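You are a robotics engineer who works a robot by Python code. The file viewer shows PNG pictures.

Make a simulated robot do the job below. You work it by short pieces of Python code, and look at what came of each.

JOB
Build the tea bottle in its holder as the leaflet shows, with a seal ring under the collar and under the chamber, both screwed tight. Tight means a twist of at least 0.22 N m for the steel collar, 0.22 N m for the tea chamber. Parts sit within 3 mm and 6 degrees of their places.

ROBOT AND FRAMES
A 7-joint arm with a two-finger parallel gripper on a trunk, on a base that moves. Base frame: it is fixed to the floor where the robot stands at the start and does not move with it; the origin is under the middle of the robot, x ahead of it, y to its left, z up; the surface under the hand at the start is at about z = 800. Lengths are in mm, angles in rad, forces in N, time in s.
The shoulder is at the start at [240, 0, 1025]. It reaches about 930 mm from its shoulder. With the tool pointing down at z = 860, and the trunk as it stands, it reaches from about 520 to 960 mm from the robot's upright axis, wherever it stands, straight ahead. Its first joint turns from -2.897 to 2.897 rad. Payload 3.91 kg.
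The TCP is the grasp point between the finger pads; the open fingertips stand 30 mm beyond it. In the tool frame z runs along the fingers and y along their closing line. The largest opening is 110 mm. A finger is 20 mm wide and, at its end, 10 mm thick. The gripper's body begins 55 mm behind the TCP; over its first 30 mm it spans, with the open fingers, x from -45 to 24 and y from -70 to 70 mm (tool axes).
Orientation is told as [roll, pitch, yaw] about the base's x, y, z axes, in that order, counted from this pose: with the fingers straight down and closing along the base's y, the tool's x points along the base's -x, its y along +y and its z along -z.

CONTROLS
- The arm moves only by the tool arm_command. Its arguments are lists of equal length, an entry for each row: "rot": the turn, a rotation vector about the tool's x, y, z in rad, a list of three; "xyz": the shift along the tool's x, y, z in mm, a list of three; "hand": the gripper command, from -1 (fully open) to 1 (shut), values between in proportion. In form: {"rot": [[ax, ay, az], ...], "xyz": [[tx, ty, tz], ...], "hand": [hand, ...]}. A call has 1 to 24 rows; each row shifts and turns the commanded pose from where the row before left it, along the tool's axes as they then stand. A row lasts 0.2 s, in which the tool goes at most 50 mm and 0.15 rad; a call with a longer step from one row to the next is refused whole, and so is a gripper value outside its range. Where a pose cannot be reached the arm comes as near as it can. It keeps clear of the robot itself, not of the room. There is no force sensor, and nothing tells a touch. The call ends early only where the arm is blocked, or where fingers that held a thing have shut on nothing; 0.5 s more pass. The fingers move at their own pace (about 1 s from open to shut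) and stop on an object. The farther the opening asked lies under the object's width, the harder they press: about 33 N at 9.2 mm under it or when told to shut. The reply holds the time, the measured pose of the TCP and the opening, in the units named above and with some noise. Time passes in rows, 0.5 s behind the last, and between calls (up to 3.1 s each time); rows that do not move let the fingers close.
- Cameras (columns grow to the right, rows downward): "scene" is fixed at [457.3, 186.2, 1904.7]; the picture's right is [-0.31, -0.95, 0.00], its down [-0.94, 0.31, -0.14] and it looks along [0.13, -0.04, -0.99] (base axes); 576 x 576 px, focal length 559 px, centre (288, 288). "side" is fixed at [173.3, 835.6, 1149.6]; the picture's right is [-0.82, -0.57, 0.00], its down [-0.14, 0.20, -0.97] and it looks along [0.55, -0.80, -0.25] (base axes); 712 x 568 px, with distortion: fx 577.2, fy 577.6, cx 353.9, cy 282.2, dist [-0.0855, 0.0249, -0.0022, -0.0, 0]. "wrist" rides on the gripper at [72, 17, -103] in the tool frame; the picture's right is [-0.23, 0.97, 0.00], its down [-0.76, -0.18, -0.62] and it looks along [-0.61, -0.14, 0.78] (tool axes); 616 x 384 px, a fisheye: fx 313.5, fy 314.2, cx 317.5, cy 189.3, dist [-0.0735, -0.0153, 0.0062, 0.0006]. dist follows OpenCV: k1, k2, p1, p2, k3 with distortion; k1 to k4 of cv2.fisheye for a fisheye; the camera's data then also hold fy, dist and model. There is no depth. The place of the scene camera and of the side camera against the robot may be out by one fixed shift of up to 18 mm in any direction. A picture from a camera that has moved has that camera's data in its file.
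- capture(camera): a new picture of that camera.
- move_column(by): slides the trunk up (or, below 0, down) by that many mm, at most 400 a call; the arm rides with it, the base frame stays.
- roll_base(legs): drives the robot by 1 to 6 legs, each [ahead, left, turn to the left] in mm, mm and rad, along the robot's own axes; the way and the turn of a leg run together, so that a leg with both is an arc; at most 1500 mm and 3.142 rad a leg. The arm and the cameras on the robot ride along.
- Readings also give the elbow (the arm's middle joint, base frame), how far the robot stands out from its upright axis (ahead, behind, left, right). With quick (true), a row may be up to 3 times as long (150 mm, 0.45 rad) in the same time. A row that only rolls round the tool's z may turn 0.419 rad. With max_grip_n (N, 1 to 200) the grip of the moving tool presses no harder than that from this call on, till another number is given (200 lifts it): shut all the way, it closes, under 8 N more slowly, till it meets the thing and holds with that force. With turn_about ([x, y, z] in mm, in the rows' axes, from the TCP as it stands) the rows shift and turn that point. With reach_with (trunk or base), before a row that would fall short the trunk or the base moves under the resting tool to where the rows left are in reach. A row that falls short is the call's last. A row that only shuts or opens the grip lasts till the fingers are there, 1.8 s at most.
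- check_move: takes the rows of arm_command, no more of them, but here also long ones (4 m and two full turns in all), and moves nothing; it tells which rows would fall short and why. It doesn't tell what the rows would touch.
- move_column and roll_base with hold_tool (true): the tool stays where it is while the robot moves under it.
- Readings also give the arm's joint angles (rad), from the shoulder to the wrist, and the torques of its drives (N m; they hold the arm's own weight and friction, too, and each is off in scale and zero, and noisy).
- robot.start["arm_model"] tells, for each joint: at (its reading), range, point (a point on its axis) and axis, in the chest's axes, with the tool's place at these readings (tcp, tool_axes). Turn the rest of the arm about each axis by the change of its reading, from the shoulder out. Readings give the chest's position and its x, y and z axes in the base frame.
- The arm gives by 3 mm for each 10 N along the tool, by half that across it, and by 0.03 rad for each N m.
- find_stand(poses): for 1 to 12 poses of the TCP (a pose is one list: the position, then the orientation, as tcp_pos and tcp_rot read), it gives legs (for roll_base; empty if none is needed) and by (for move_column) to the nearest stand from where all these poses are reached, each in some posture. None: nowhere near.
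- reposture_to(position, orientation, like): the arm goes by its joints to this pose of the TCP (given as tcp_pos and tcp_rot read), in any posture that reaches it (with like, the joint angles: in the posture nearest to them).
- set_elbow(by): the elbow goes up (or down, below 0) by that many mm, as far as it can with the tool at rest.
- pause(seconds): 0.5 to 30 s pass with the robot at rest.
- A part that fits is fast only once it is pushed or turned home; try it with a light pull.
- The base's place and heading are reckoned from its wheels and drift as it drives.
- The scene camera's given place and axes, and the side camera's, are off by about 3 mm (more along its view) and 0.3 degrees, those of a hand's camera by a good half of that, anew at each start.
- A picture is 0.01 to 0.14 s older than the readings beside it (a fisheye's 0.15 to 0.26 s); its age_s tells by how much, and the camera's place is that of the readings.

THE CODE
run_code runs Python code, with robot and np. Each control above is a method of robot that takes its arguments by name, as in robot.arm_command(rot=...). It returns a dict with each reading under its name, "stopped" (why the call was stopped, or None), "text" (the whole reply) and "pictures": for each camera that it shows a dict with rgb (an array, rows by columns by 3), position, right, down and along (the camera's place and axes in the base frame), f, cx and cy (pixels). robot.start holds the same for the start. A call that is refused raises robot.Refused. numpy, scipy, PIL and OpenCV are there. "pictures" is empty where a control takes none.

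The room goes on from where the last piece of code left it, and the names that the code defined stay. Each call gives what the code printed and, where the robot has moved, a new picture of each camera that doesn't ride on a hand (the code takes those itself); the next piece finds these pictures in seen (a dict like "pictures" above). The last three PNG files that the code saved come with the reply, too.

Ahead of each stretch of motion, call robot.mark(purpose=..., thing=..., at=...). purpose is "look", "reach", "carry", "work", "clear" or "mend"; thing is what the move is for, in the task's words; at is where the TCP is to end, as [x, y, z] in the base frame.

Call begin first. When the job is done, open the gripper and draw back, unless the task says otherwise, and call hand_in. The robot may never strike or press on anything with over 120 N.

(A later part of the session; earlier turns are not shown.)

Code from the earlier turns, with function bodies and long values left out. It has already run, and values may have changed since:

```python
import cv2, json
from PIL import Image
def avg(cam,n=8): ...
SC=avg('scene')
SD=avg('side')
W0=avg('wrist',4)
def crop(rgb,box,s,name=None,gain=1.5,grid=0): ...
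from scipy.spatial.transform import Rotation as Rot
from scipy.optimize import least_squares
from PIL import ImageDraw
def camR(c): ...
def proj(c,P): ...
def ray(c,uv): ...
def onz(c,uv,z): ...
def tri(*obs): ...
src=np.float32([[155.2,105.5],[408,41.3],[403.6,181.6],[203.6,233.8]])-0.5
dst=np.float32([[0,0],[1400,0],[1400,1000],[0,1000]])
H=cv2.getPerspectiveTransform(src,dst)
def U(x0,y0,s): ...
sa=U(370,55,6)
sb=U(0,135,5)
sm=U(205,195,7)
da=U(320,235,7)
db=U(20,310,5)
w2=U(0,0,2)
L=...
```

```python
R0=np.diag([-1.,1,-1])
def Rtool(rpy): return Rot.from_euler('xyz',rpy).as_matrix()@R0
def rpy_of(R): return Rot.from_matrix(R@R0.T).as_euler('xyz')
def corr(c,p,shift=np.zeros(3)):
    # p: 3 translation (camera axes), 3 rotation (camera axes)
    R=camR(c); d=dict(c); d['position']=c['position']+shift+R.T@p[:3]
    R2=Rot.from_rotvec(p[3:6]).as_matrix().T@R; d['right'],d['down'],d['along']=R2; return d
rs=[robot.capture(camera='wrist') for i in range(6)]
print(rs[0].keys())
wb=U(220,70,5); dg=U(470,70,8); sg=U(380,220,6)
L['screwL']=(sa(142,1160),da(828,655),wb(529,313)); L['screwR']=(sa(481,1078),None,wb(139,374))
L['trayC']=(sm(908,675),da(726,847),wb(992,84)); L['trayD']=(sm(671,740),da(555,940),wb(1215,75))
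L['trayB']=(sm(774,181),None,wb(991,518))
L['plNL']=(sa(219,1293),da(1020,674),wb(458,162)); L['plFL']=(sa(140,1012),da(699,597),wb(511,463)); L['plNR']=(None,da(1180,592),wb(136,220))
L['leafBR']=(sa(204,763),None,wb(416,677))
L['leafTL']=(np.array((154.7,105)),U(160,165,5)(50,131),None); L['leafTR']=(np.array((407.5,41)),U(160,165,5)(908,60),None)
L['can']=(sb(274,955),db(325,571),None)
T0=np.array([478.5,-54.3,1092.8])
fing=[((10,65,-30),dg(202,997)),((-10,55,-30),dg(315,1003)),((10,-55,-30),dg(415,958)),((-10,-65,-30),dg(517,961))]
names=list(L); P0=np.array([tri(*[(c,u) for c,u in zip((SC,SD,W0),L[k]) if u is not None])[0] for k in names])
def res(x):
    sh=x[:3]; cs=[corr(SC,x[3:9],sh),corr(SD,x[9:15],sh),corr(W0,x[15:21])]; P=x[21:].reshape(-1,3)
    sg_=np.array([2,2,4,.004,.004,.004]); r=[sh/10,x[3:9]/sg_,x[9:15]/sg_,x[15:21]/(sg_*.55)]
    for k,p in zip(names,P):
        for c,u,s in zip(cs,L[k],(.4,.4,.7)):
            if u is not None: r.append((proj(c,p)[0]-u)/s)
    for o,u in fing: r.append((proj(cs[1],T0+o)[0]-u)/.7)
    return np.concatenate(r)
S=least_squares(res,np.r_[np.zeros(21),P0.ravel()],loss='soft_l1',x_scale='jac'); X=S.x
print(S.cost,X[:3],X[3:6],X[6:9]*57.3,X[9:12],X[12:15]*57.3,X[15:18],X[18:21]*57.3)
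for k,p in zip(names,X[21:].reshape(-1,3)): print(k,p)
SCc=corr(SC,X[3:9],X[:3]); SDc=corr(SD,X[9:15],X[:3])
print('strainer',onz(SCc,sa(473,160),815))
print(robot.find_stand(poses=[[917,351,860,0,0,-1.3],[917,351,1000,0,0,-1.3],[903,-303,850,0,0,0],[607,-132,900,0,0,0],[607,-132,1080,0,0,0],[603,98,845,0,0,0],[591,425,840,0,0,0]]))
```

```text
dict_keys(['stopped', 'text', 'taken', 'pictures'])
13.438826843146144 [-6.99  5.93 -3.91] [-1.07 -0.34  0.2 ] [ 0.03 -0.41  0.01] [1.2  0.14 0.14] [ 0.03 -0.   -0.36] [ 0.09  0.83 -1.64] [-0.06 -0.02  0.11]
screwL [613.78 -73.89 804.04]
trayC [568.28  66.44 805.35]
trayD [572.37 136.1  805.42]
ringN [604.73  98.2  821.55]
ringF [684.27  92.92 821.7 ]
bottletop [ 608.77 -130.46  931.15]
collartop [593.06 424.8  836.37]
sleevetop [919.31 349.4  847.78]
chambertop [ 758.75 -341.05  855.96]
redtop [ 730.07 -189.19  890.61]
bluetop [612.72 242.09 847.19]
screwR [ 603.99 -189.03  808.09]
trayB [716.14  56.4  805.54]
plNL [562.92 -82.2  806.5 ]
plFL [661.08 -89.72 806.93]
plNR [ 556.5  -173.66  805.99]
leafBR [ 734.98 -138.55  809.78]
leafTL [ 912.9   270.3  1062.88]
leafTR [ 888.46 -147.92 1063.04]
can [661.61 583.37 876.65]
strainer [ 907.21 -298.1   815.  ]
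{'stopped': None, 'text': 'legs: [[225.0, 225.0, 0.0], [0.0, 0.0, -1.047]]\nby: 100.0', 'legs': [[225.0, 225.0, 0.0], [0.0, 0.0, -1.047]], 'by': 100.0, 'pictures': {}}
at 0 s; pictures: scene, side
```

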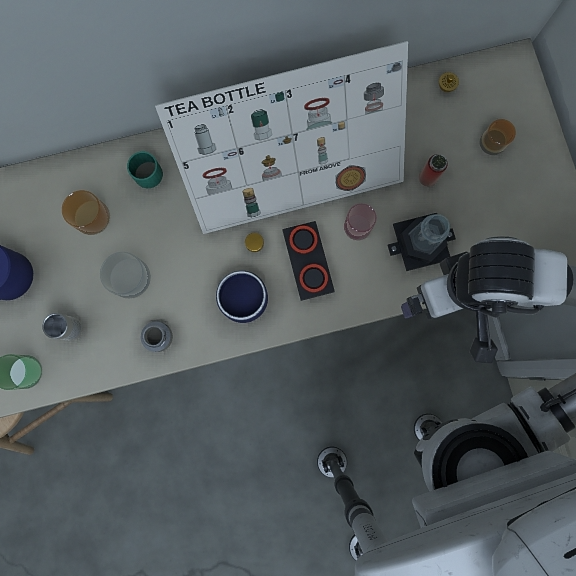

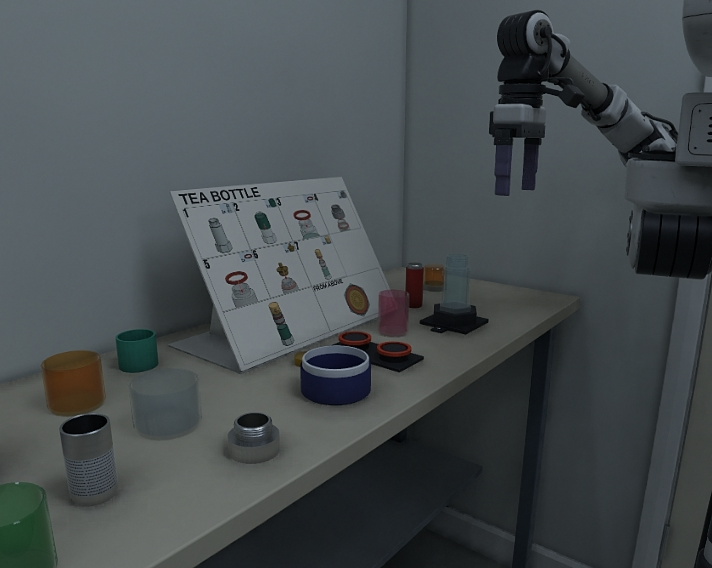

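```python
AM=robot.start['arm_model']; QR=np.array(AM['range'])
def fk(q):
    R=np.eye(3); t=np.zeros(3); pts=[]
    for i in range(7):
        p=np.array(AM['point'][i]); a=np.array(AM['axis'][i]); a=a/np.linalg.norm(a)
        pts.append(R@p+t)
        Ri=Rot.from_rotvec(a*(q[i]-AM['at'][i])).as_matrix()
        t=R@(p-Ri@p)+t; R=R@Ri
    return R@np.array(AM['tcp'])+t, R@np.array(AM['tool_axes']).T, np.array(pts)
def ik(P,yaw,chest,q0):
    Rt=Rtool([0,0,yaw])
    def f(q):
        p,R,_=fk(q); return np.r_[p+chest-P,Rot.from_matrix(R@Rt.T).as_rotvec()*300,(q-q0)*1.0]
    s=least_squares(f,np.clip(q0,QR[:,0]+1e-3,QR[:,1]-1e-3),bounds=(QR[:,0],QR[:,1])); return s.x,np.linalg.norm(s.fun[:6])
q=np.array(AM['at']); ch=np.array([210,15,1104.])
for P,y in [((548,-40,1173),0),((750,200,1050),-.7),((919,350,950),-1.3),((919,350,860),-1.3),((750,200,1020),-.7),((609,-131,1020),0),((609,-131,890),0),((605,98,845),0),((593,425,835),0),((609,-131,1060),0),((907,-298,850),0),((759,-341,860),0)]:
    q,e=ik(np.array(P,float),y,ch,q); print(P,round(e,1),q,fk(q)[2][3]+ch)
crop(SC['rgb'],(200,300,576,576),3.5,'a.png',gain=1.8)
for z in (0,200,300,500): print(z,onz(SCc,[(331,461),(428,428),(360,548)],z))
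```

```text
(548, -40, 1173) 0.0 [ 1.39  1.79 -0.74  2.27 -0.8   2.   -1.99] [ 396.52 -320.68 1207.27]
(750, 200, 1050) 0.0 [ 0.54  1.82 -1.37  1.81 -1.28  1.7  -1.13] [ 625.43 -134.91 1198.15]
(919, 350, 950) 0.0 [-0.13  1.66 -1.6   0.74 -1.49  1.62 -0.97] [ 660.84   97.24 1135.26]
(919, 350, 860) 0.0 [-0.13  1.54 -1.65  0.75 -1.53  1.5  -0.96] [ 662.16   96.43 1090.35]
(750, 200, 1020) 0.0 [ 0.53  1.71 -1.36  1.84 -1.38  1.73 -1.11] [ 633.66 -136.4  1160.19]
(609, -131, 1020) 0.0 [ 1.52  1.42 -1.11  2.31 -1.36  2.01 -2.33] [ 361.03 -341.09 1066.16]
(609, -131, 890) 0.0 [ 1.63  1.27 -1.48  2.38 -1.72  1.85 -2.43] [ 323.02 -331.31 1000.4 ]
(605, 98, 845) 0.0 [ 0.99  1.11 -1.6   2.45 -1.9   1.9  -1.74] [ 515.06 -235.67  942.92]
(593, 425, 835) 0.0 [-0.07  1.19 -1.43  1.8  -1.92  1.79 -1.34] [642.7   72.69 974.32]
(609, -131, 1060) 0.0 [ 1.5   1.52 -1.04  2.26 -1.25  2.01 -2.32] [ 364.49 -342.58 1102.8 ]
(907, -298, 850) 27.2 [ 1.01  1.55 -1.69  1.09 -1.57  1.44 -3.  ] [ 531.61 -270.69 1093.84]
(759, -341, 860) 11.4 [ 1.42  1.58 -1.68  1.54 -1.57  1.46 -3.  ] [ 397.11 -336.06 1105.  ]
0 [[ 124.59  166.22    0.  ]
 [ 124.4  -172.62    0.  ]
 [-160.54  165.24    0.  ]]
200 [[ 158.93  169.04  200.  ]
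 [ 158.76 -134.14  200.  ]
 [ -96.19  168.17  200.  ]]
300 [[ 176.11  170.45  300.  ]
 [ 175.95 -114.9   300.  ]
 [ -64.02  169.63  300.  ]]
500 [[210.45 173.27 500.  ]
 [210.31 -76.43 500.  ]
 [  0.33 172.55 500.  ]]
at 0 s; pictures: a.png
```

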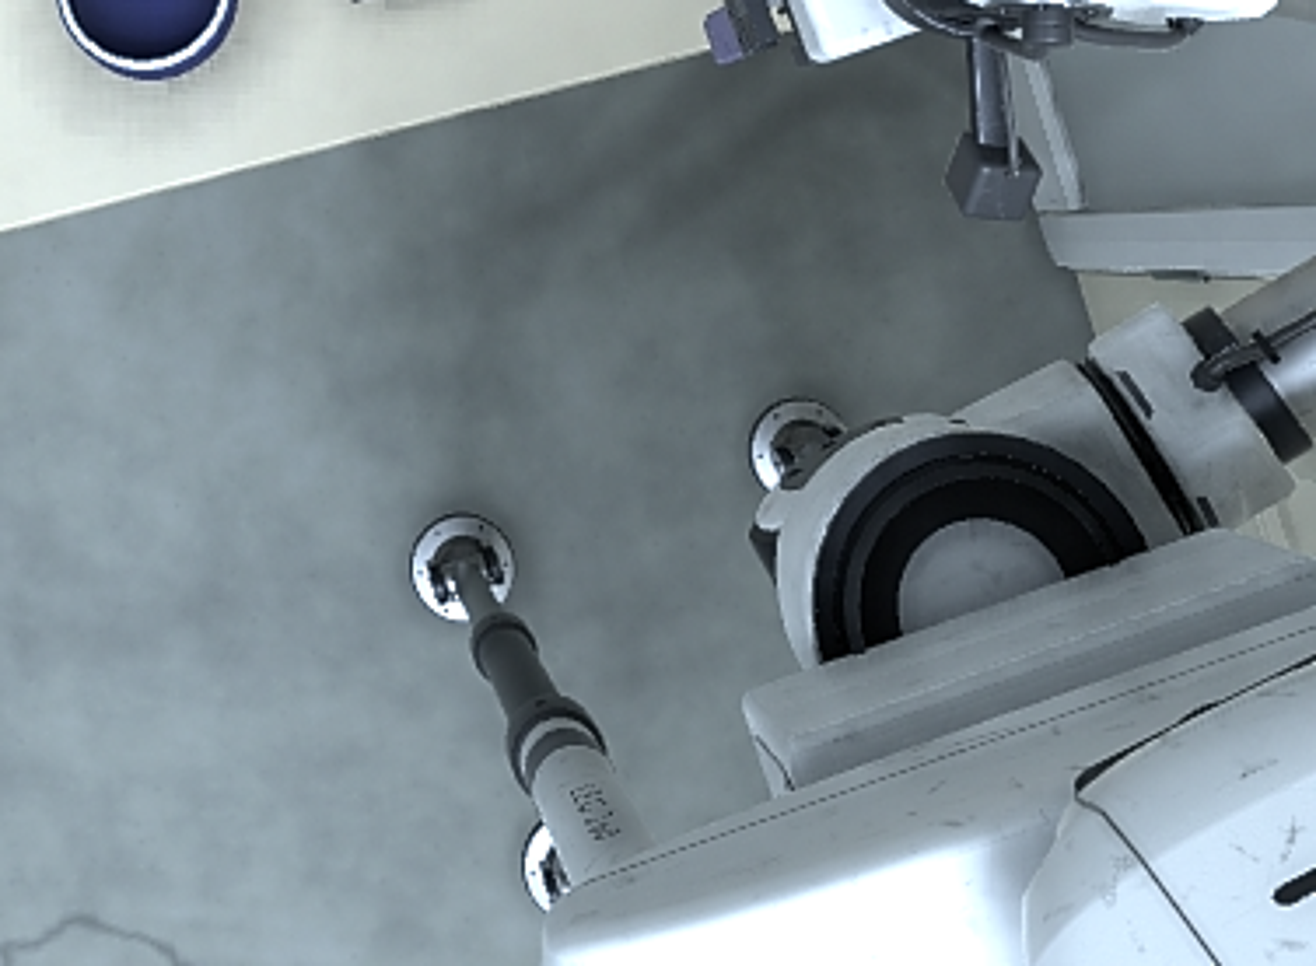

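```python
robot.mark(purpose='reach',thing='green sleeve',at=[919,350,858])
r=robot.roll_base(legs=[[70,15,0]]); print(r['text'])
W1=avg('wrist',4); r1=r
r=robot.move_column(by=100,hold_tool=True); print(r['text'])
W2=avg('wrist',4); last=r; r2=r
SD2=avg('side',4); SC2=avg('scene',4)
crop(W2['rgb'],(0,0,616,384),2,'a.png')
```

```text
time: 1.3
tcp_pos: [548.1, -39.7, 1092.1]
tcp_rot: [0.0, 0.0, 0.002]
grip_width: 110.2
joint angles: [1.386, 1.789, -0.74, 2.274, -0.806, 1.993, -1.984]
joint torques: [0.74, 11.58, 6.9, -5.26, 0.01, 0.11, 0.08]
elbow: [396.9, -324.2, 1127.0]
trunk travel left (down, up): [-540.0, 143.0]
robot x, y, heading: [69.6, 12.7, -0.005]
stands out: [527.0, 340.0, 340.0, 401.0]
chest position: [209.3, 14.9, 1024.3]
chest axes: [[1.0, 0.0003, -0.0003], [-0.0003, 1.0, 0.0], [0.0003, 0.0, 1.0]]
time: 3.5
tcp_pos: [548.0, -39.4, 1091.7]
tcp_rot: [0.0, 0.0, 0.002]
grip_width: 110.2
joint angles: [1.426, 1.621, -0.937, 2.484, -1.016, 1.899, -1.972]
joint torques: [0.55, 12.57, 7.61, -4.91, 0.11, 0.2, 0.08]
elbow: [389.6, -336.5, 1166.0]
trunk travel left (down, up): [-640.0, 43.0]
robot x, y, heading: [70.0, 12.7, -0.005]
stands out: [526.0, 340.0, 340.0, 417.0]
chest position: [209.5, 15.7, 1125.5]
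chest axes: [[1.0, 0.0003, 0.0001], [-0.0003, 1.0, 0.0], [-0.0001, 0.0, 1.0]]
at 3 s; pictures: scene, side, a.png
```

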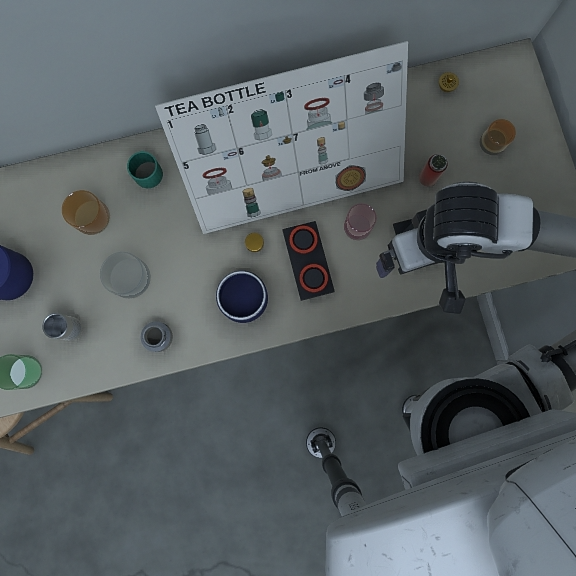

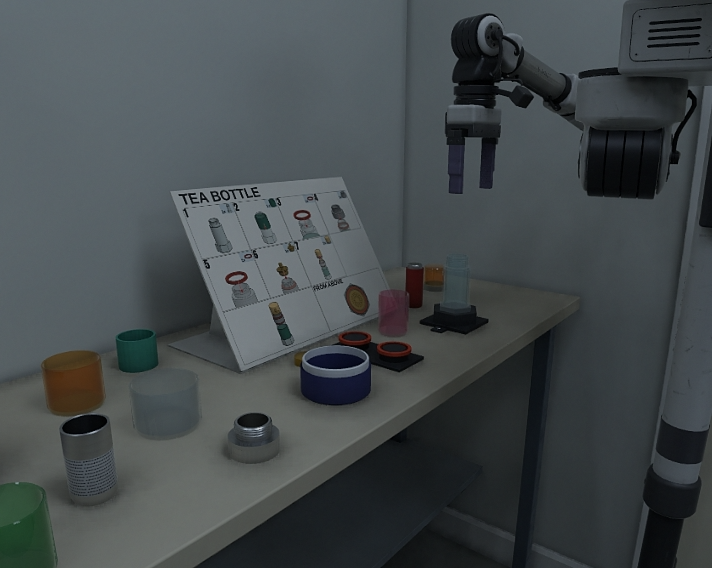

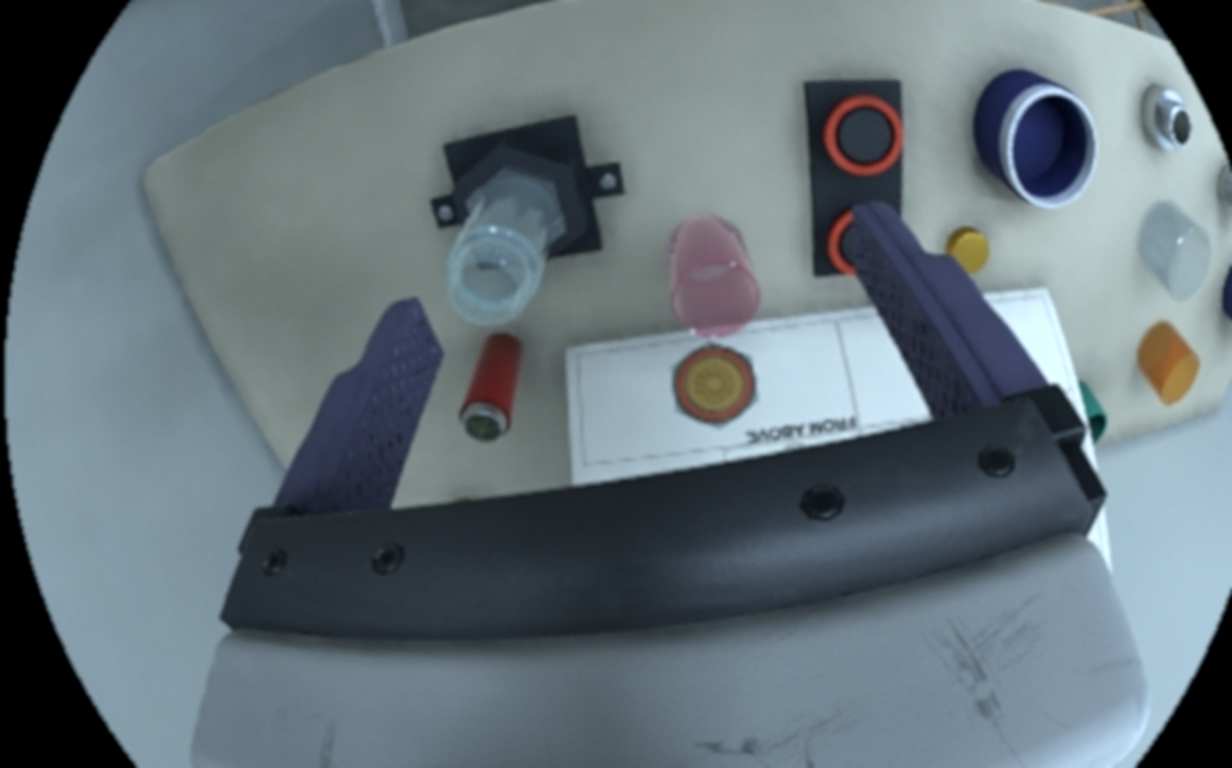

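```python
from scipy.interpolate import PchipInterpolator
cmdP=np.array(last['tcp_pos'],float); cmdR=Rtool(last['tcp_rot']); cmdYaw=0.002; cmdH=-1.
def hand(w): return float(np.clip(1-2*w/110,-1,1))
def plan(wps,step=42,rstep=0.13,n=None,ease=True):
    # wps: list of (x,y,z,yaw,hand)
    A=np.array([[*cmdP,cmdYaw,cmdH]]+[list(w) for w in wps],float)
    d=np.maximum(np.maximum(np.linalg.norm(np.diff(A[:,:3],axis=0),axis=1)/step,np.abs(np.diff(A[:,3]))/rstep),1e-3)
    s=np.r_[0,np.cumsum(d)]; f=PchipInterpolator(s,A); ss=np.linspace(0,s[-1],400); B=f(ss)
    dd=np.maximum(np.maximum(np.linalg.norm(np.diff(B[:,:3],axis=0),axis=1)/step,np.abs(np.diff(B[:,3]))/rstep),1e-9); c=np.r_[0,np.cumsum(dd)]
    if n is None: n=max(1,int(np.ceil(c[-1]+(1.0 if ease and c[-1]>1.5 else 0))))
    w=np.ones(n)
    if ease and n>=3: w[0]=.55; w[-1]=.45
    return f(np.interp(np.cumsum(w)/w.sum()*c[-1],c,ss))
TILT=np.zeros(2)
def rows(pts):
    P,R=cmdP.copy(),cmdR.copy(); o=dict(rot=[],xyz=[],hand=[])
    for p in pts:
        Rn=Rot.from_rotvec([TILT[0],TILT[1],0]).as_matrix()@Rtool([0,0,p[3]])
        o['xyz'].append((R.T@(p[:3]-P)).tolist()); o['rot'].append(Rot.from_matrix(R.T@Rn).as_rotvec().tolist()); o['hand'].append(float(np.clip(p[4],-1,1)))
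        P,R=np.array(p[:3],float),Rn
    return o,P,R
LOG=[]
def show(r):
    print('t',r['time'],'tcp',r['tcp_pos'],'rot',r['tcp_rot'],'cmd',cmdP,round(cmdYaw,3),'w',r['grip_width'],'stopped',r['stopped'],'\n   q',r['joint angles'],'tau',r['joint torques'],'elbow',r['elbow'],'chest',r['chest position'])
def run(pts,**kw):
    global cmdP,cmdR,cmdYaw,cmdH,last
    pts=np.array(pts,float); o,P,R=rows(pts); r=robot.arm_command(**o,**kw)
    cmdP,cmdR,cmdYaw,cmdH=P,R,pts[-1][3],pts[-1][4]; last=r; LOG.append((cmdP.copy(),cmdYaw,r)); show(r)
    if r['stopped']: print(r['text']); raise RuntimeError('stopped')
    return r
def go(wps,step=42,rstep=.13,n=None,**kw): return run(plan(wps,step,rstep,n),**kw)
def chk(wps,**k):
    pts=plan(wps,**k); print(len(pts),robot.check_move(**rows(pts)[0])['text']); return pts
wp=[(730,290,1040,-.9,hand(100)),(860,356,985,-1.35,hand(90)),(919,352,925,-1.5,hand(90))]
print(chk(wp))
```

```text
17 every row is in reach
[[ 552.44  -18.16 1091.53   -0.03   -1.  ]
 [ 562.26   20.02 1090.34   -0.11   -1.  ]
 [ 574.38   57.49 1088.01   -0.18   -0.99]
 [ 588.79   94.04 1084.55   -0.26   -0.97]
 [ 605.5   129.48 1079.98   -0.35   -0.96]
 [ 624.47  163.61 1074.36   -0.44   -0.94]
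 [ 645.65  196.22 1067.74   -0.54   -0.91]
 [ 668.99  227.11 1060.19   -0.64   -0.89]
 [ 694.42  256.07 1051.81   -0.75   -0.86]
 [ 721.89  282.87 1042.69   -0.87   -0.83]
 [ 751.46  307.03 1032.85   -0.99   -0.79]
 [ 782.92  328.01 1021.66   -1.1    -0.73]
 [ 815.86  345.02 1008.26   -1.21   -0.68]
 [ 849.81  355.24  991.22   -1.32   -0.64]
 [ 881.42  355.83  967.85   -1.41   -0.64]
 [ 907.99  353.93  938.79   -1.48   -0.64]
 [ 919.    352.    925.     -1.5    -0.64]]
at 3 s; pictures: scene, side
```

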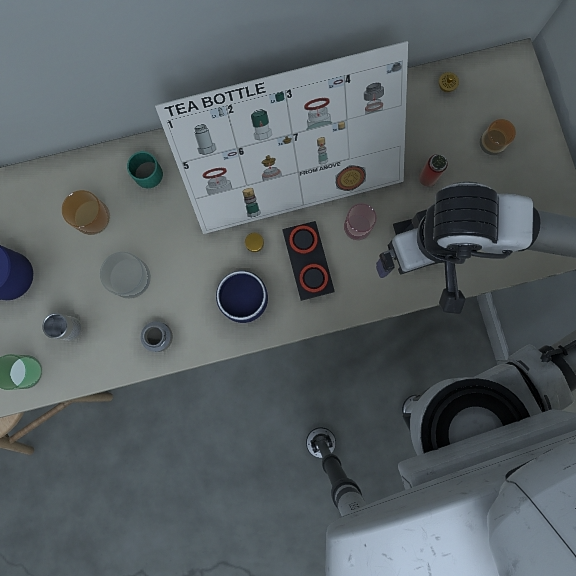

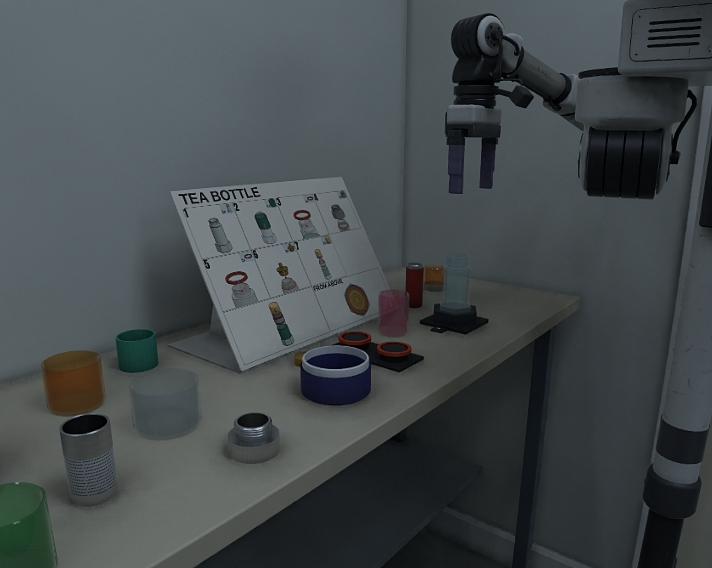

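```python
robot.mark(purpose='reach',thing='green sleeve',at=[919,350,858])
r=go([(730,290,1040,-.9,hand(100)),(860,356,990,-1.35,hand(88)),(917,351,930,-1.55,hand(88))])
W3=avg('wrist',4); r3=r; SD3=avg('side',4)
crop(W3['rgb'],(0,0,616,384),2,'a.png'); print(W3['position'])
```

```text
t 7.3 tcp [918.0, 349.7, 929.8] rot [0.001, 0.001, -1.554] cmd [917. 351. 930.] -1.55 w 88.1 stopped None 
   q [-0.129, 1.67, -1.782, 0.763, -1.349, 1.499, -0.714] tau [0.29, 24.58, 8.46, -2.62, 0.08, 0.17, 0.08] elbow [661.4, 94.6, 1152.4] chest [209.6, 15.6, 1125.3]
[ 933.2  421.4 1032.3]
at 7 s; pictures: scene, side, a.png
```

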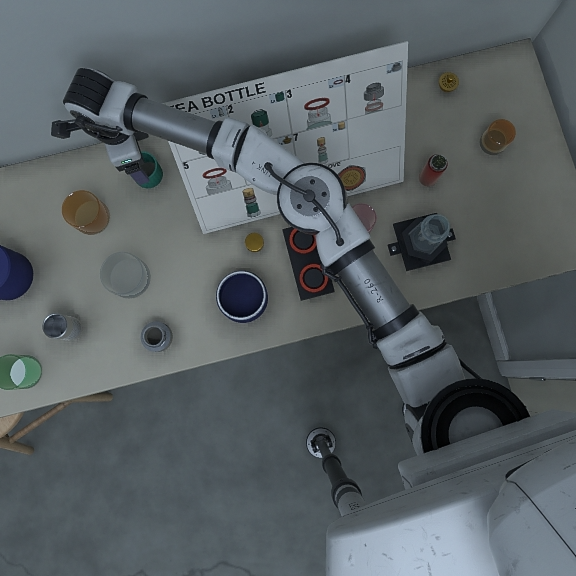

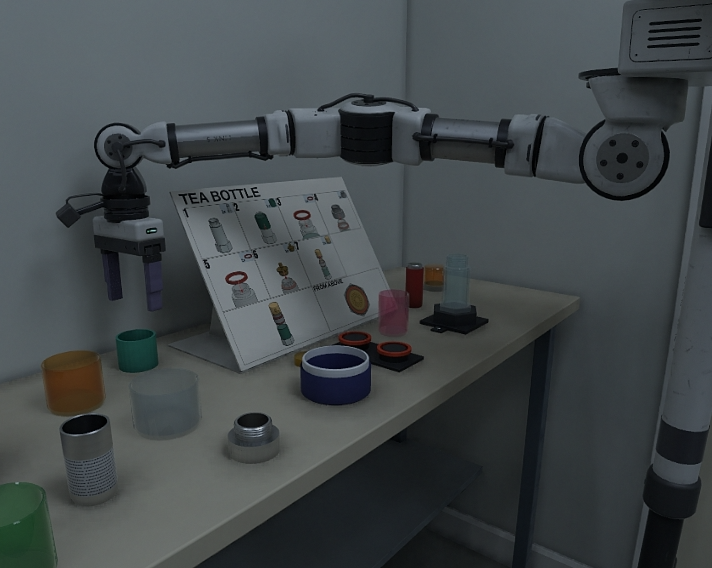

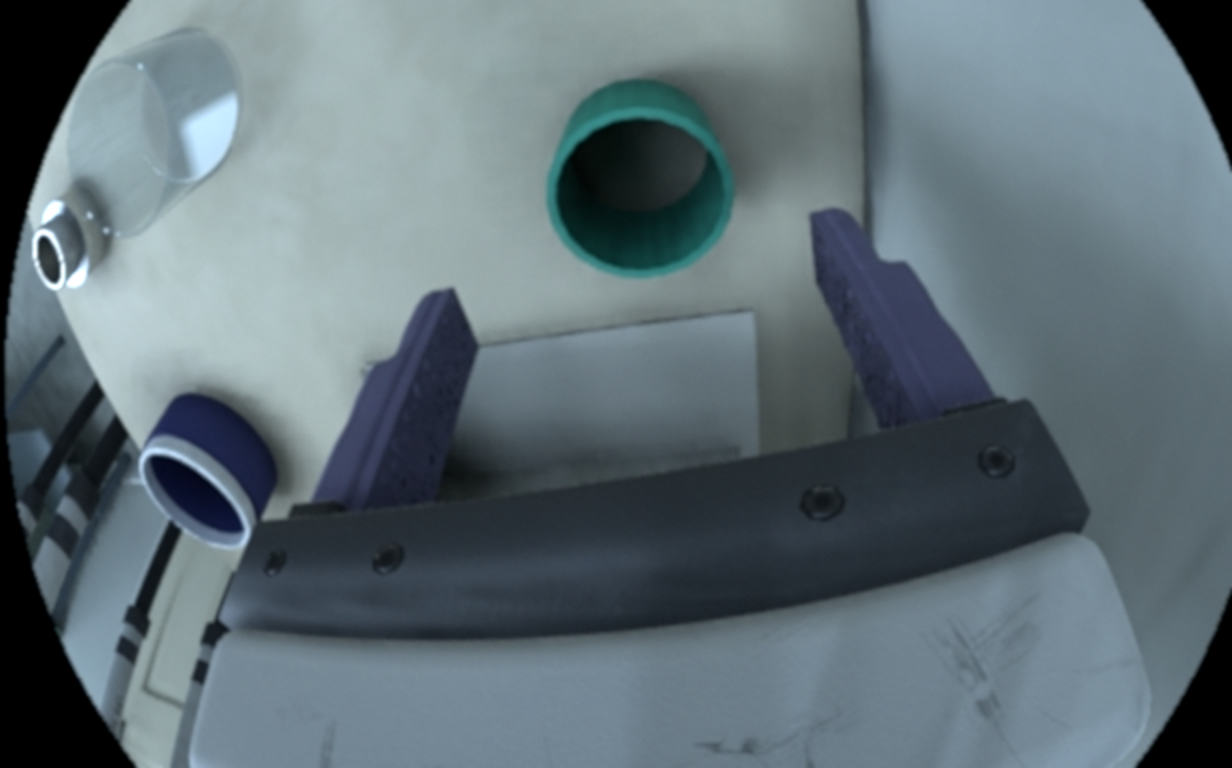

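```python
from scipy.ndimage import map_coordinates, gaussian_filter
def circ(c,r,a): 
    a=np.asarray(a,float); return np.c_[c[0]+r*np.cos(a),c[1]+r*np.sin(a),np.full(len(a),c[2])]
def edges(cam,c,r,angs=None,win=3,feat=None,sign=0,thr=2):
    if angs is None: angs=np.arange(0,360,6)
    a=np.radians(angs); p=proj(cam,circ(c,r,a)); t=proj(cam,circ(c,r,a+.01))-p; t/=np.linalg.norm(t,axis=1)[:,None]
    n=np.c_[t[:,1],-t[:,0]]; o=proj(cam,circ(c,r+1,a))-p; n*=np.sign((n*o).sum(1))[:,None]
    im=cam['rgb'] if feat is None else feat(cam['rgb'])[...,None]
    s=np.arange(-win-.5,win+.51,.1); out=[]
    from scipy.ndimage import spline_filter
    chs=[spline_filter(gaussian_filter(im[...,k].astype(float),.5)) for k in range(im.shape[2])]
    for pi,ni,ti in zip(p,n,t):
        v=np.mean([[map_coordinates(ch,[pi[1]+ni[1]*s+ti[1]*j,pi[0]+ni[0]*s+ti[0]*j],order=3,prefilter=False) for ch in chs] for j in (-.7,0,.7)],0)
        g=v[:,10:]-v[:,:-10]; g=np.linalg.norm(g,axis=0) if sign==0 else sign*g.mean(0)
        k=np.argmax(g)
        if 0<k<len(g)-1 and g[k]>thr: out.append(pi+ni*s[k+5])
    return np.array(out).reshape(-1,2)
def cres(cam,c,r,pts):
    Q=np.atleast_2d(onz(cam,pts,c[2])); a=np.arctan2(Q[:,1]-c[1],Q[:,0]-c[0])
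    for it in range(2):
        p=proj(cam,circ(c,r,a)); t=(proj(cam,circ(c,r,a+1e-3))-p)/1e-3; nt=np.linalg.norm(t,axis=1)
        d=pts-p; e=(d[:,0]*t[:,1]-d[:,1]*t[:,0])/nt; a=a+np.clip((d*t).sum(1)/nt**2,-.1,.1)
    return e
def ov(cam,box,s,circs=(),pts=(),name=None,gain=1.3,P3=()):
    box=tuple(int(b) for b in box); im=crop(cam['rgb'],box,s,gain=gain); d=ImageDraw.Draw(im); T=lambda p:((p[0]+.5-box[0])*s,(p[1]+.5-box[1])*s)
    for c,r in circs:
        for p in proj(cam,circ(c,r,np.linspace(0,6.283,90))): x,y=T(p); d.ellipse([x-1,y-1,x+1,y+1],fill=(255,255,0))
    for ps in pts:
        for p in np.atleast_2d(ps): x,y=T(p); d.ellipse([x-1.5,y-1.5,x+1.5,y+1.5],fill=(255,0,255))
    for P in P3:
        x,y=T(proj(cam,P)[0]); d.ellipse([x-2,y-2,x+2,y+2],fill=(0,255,255))
    if name: im.save(name)
    return im
def around(cam,P,h,v=None):
    u=proj(cam,P)[0]; v=v or h; return (int(u[0]-h),int(u[1]-v),int(u[0]-h)+2*h,int(u[1]-v)+2*v)
def side_by(ims,name):
    W=sum(i.width for i in ims); Hh=max(i.height for i in ims); o=Image.new('RGB',(W,Hh)); x=0
    for i in ims: o.paste(i,(x,0)); x+=i.width
    o.save(name)
for W,r in ((W0,robot.start),(W1,r1),(W2,r2),(W3,r3)):
    R=Rtool(r['tcp_rot']); print(R.T@(W['position']-r['tcp_pos']), np.round((camR(W)@R).ravel(),4).tolist())
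W3c=corr(W3,X[15:21])
green=lambda im: im[...,1]-im[...,0]
c0=onz(W3c,w2(640,193),848); print(c0)
eo=edges(W3c,c0,30,np.arange(170,370,4),win=4,feat=green,sign=-1); ei=edges(W3c,c0,27,np.arange(0,360,5),win=3,feat=lambda im:im[...,1]-im[...,0]*.8,sign=1)
eb=edges(W3c,[c0[0],c0[1],800],30,np.arange(30,150,4),win=5,feat=green,sign=-1); ebi=edges(W3c,[c0[0],c0[1],800],27,np.arange(210,330,4),win=5,feat=green,sign=1)
f=lambda x: np.r_[cres(W3c,x[:3],x[3],eo),cres(W3c,x[:3],x[4],ei),cres(W3c,[x[0],x[1],x[5]],x[3],eb),cres(W3c,[x[0],x[1],x[5]],x[4],ebi),(x[5]-800)*10]
s=least_squares(f,[*c0,30,27,800],loss='soft_l1',f_scale=.3); x=s.x; print(x,s.cost)
R=Rtool(r3['tcp_rot']); tips=[np.array(r3['tcp_pos'])+R@[a,b,30] for a in(-10,10) for b in (-44,44)]
ov(W3c,(190,20,460,200),5,[(x[:3],x[3]),(x[:3],x[4]),([x[0],x[1],x[5]],x[3])],[eo,ei,eb,ebi],'a.png',P3=tips)
tips=[np.array(r3['tcp_pos'])+R@[a,b,30] for a in(-10,10) for b in (-44,44,-54,54)]
ov(SDc,(80,240,200,380),7,[(x[:3],x[3]),(x[:3],x[4]),([x[0],x[1],x[5]],x[3])],[],'b.png',P3=tips,gain=2) if False else None
SD3c=corr(SD3,X[9:15],X[:3]); ov(SD3c,(80,240,200,380),7,[(x[:3],x[3]),(x[:3],x[4]),([x[0],x[1],x[5]],x[3])],[],'b.png',P3=tips,gain=2)
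```

```text
[  72.96   17.65 -103.2 ] [-0.2282, 0.9736, -0.0002, -0.7602, -0.1783, -0.6248, -0.6083, -0.1424, 0.7808]
[  71.87   17.04 -102.9 ] [-0.2302, 0.9732, 0.0002, -0.7607, -0.1798, -0.6238, -0.607, -0.1437, 0.7816]
[  71.77   16.94 -103.  ] [-0.2301, 0.9732, 0.0003, -0.7609, -0.1797, -0.6235, -0.6067, -0.1437, 0.7818]
[  71.54   16.5  -102.41] [-0.2257, 0.9742, 0.0001, -0.7616, -0.1763, -0.6236, -0.6074, -0.1408, 0.7818]
[919.45 349.99 848.  ]
[919.35 349.25 849.66  29.61  26.38 800.  ] 3.054191404796347
at 7 s; pictures: a.png, b.png
```

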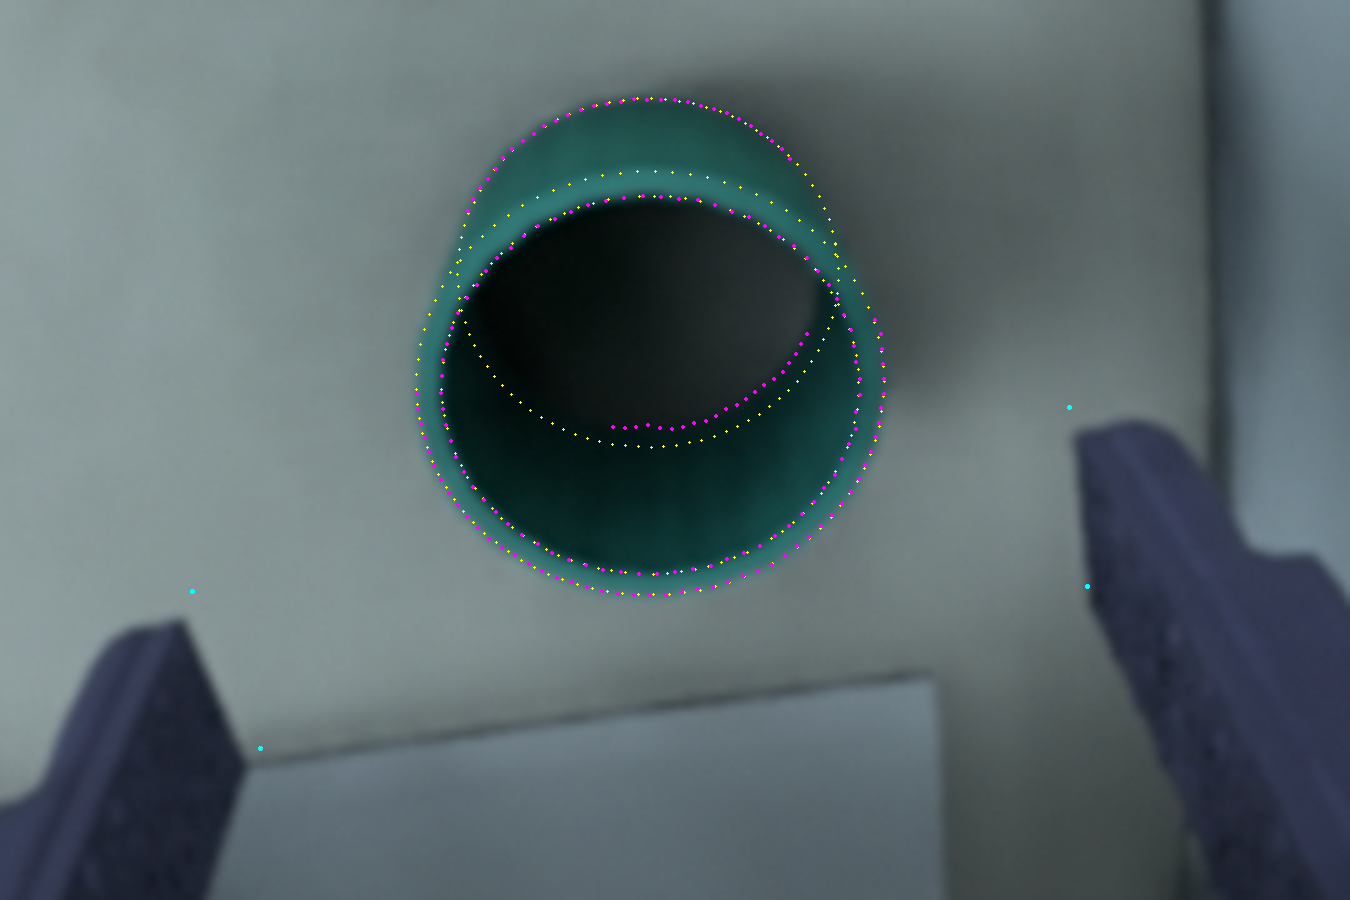

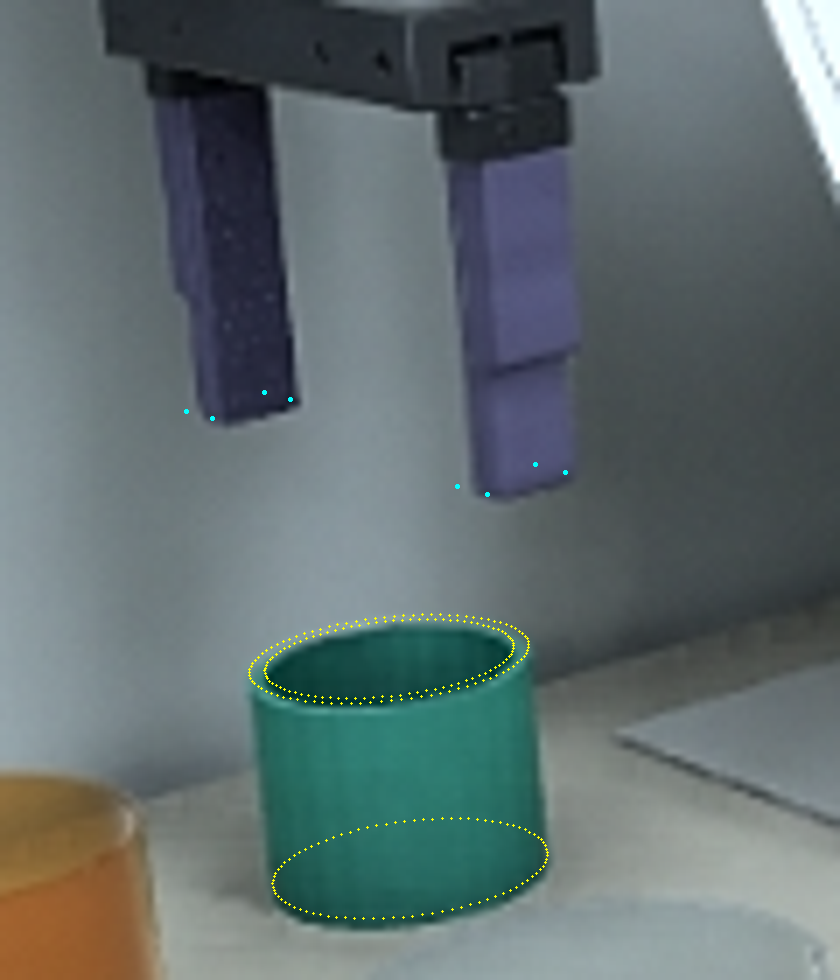

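```python
np.set_printoptions(precision=4)
for W,r in ((W0,robot.start),(W1,r1),(W2,r2),(W3,r3)):
    p,R,_=fk(np.array(r['joint angles'])); C=np.array(r['chest axes']).T
    print('fk',C@p+r['chest position'],rpy_of(C@R),'read',r['tcp_pos'],r['tcp_rot'],'cam',W['position'],W['right'],W['along'])
for i in range(4):
    p=robot.capture(camera='wrist')['pictures']['wrist']; print(p['position'],p['right'],p['along'],p['age_s'])
np.set_printoptions(precision=2)
side_by([crop(W3['rgb'],(205,135,255,185),14,gain=1.5),crop(W3['rgb'],(390,95,440,145),14,gain=1.5)],'a.png')
side_by([crop(W2['rgb'],(185,140,235,190),14,gain=1.5),crop(W0['rgb'],(410,92,460,142),14,gain=2.2)],'b.png')
```

```text
fk [ 478.1549  -53.9008 1091.9445] [ 0.0003  0.0001 -0.001 ] read [478.6, -54.6, 1093.1] [0.0, 0.0, 0.002] cam [ 405.6  -37.1 1196.3] [0.2262 0.974  0.0001] [ 0.6086 -0.1412 -0.7808]
fk [ 547.6916  -39.2993 1092.443 ] [ 0.0003  0.0004 -0.0007] read [548.1, -39.7, 1092.1] [0.0, 0.0, 0.002] cam [ 476.2  -22.8 1195. ] [ 0.2282  0.9736 -0.0002] [ 0.6073 -0.1425 -0.7816]
fk [ 548.0317  -38.5109 1092.9427] [-0.0005 -0.     -0.0008] read [548.0, -39.4, 1091.7] [0.0, 0.0, 0.002] cam [ 476.2  -22.6 1194.7] [ 0.2281  0.9736 -0.0003] [ 0.607  -0.1425 -0.7819]
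fk [918.3276 349.5846 930.1841] [-0.0007 -0.0006 -1.5539] read [918.0, 349.7, 929.8] [0.001, 0.001, -1.554] cam [ 933.2  421.4 1032.3] [ 0.9779 -0.2093  0.0006] [-0.1298 -0.6089 -0.7825]
[ 933.2  421.4 1032.3] [ 0.9779 -0.2093  0.0006] [-0.1298 -0.6089 -0.7825] 0.195
[ 933.2  421.4 1032.3] [ 0.9779 -0.2093  0.0006] [-0.1298 -0.6089 -0.7825] 0.195
[ 933.2  421.4 1032.3] [ 0.9779 -0.2093  0.0006] [-0.1298 -0.6089 -0.7825] 0.195
[ 933.2  421.4 1032.3] [ 0.9779 -0.2093  0.0006] [-0.1298 -0.6089 -0.7825] 0.195
at 7 s; pictures: a.png, b.png
```

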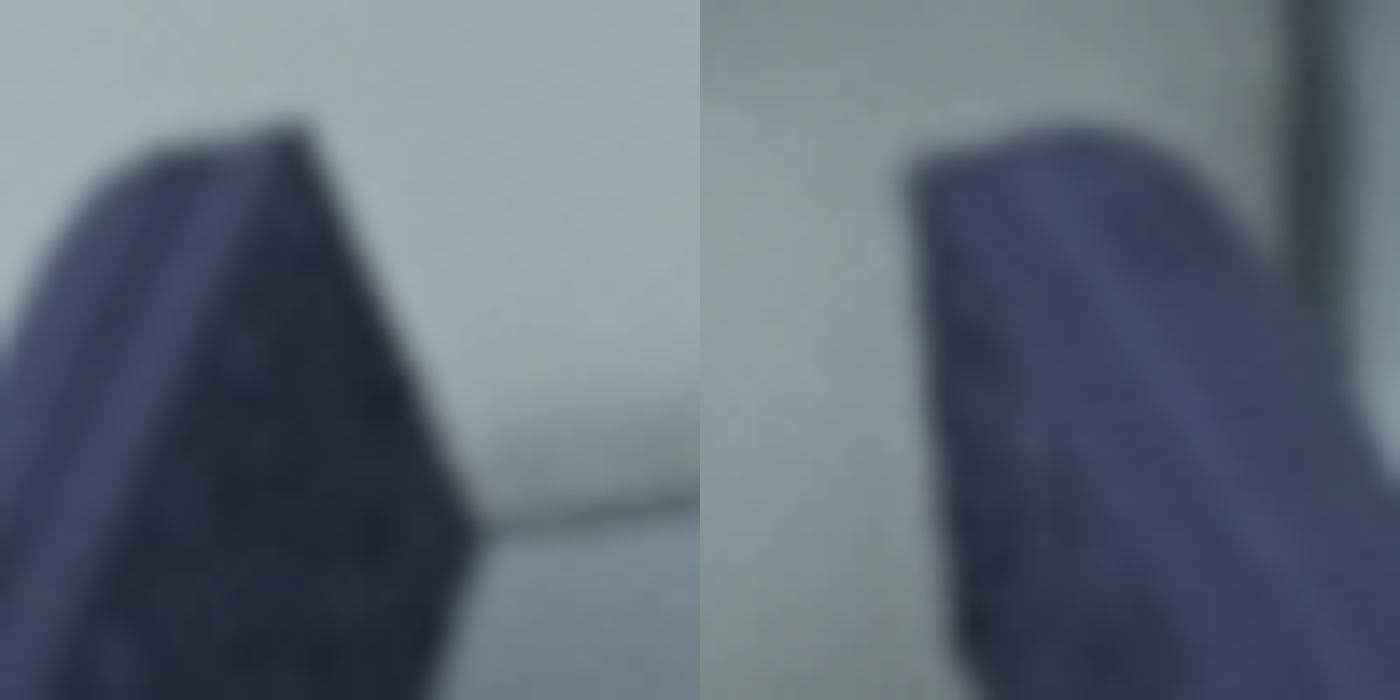

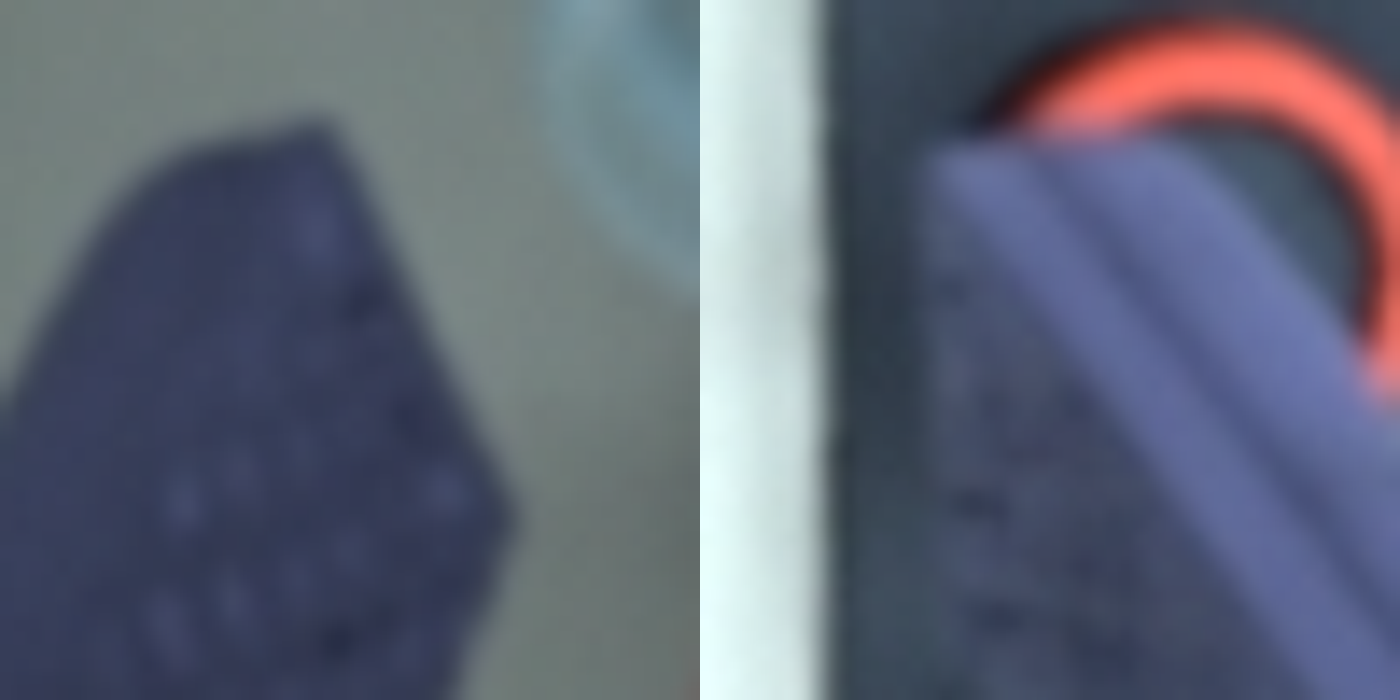

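```python
crop(W2['rgb'],(205,50,325,170),10,'a.png',gain=1.5)
crop(W2['rgb'],(390,30,510,150),10,'b.png',gain=1.5)
side_by([crop(SD2['rgb'],(440,160,500,200),12,gain=2),crop(SD3['rgb'],(100,280,170,320),12,gain=2)],'c.png')
```

```text
at 7 s; pictures: a.png, b.png, c.png
```

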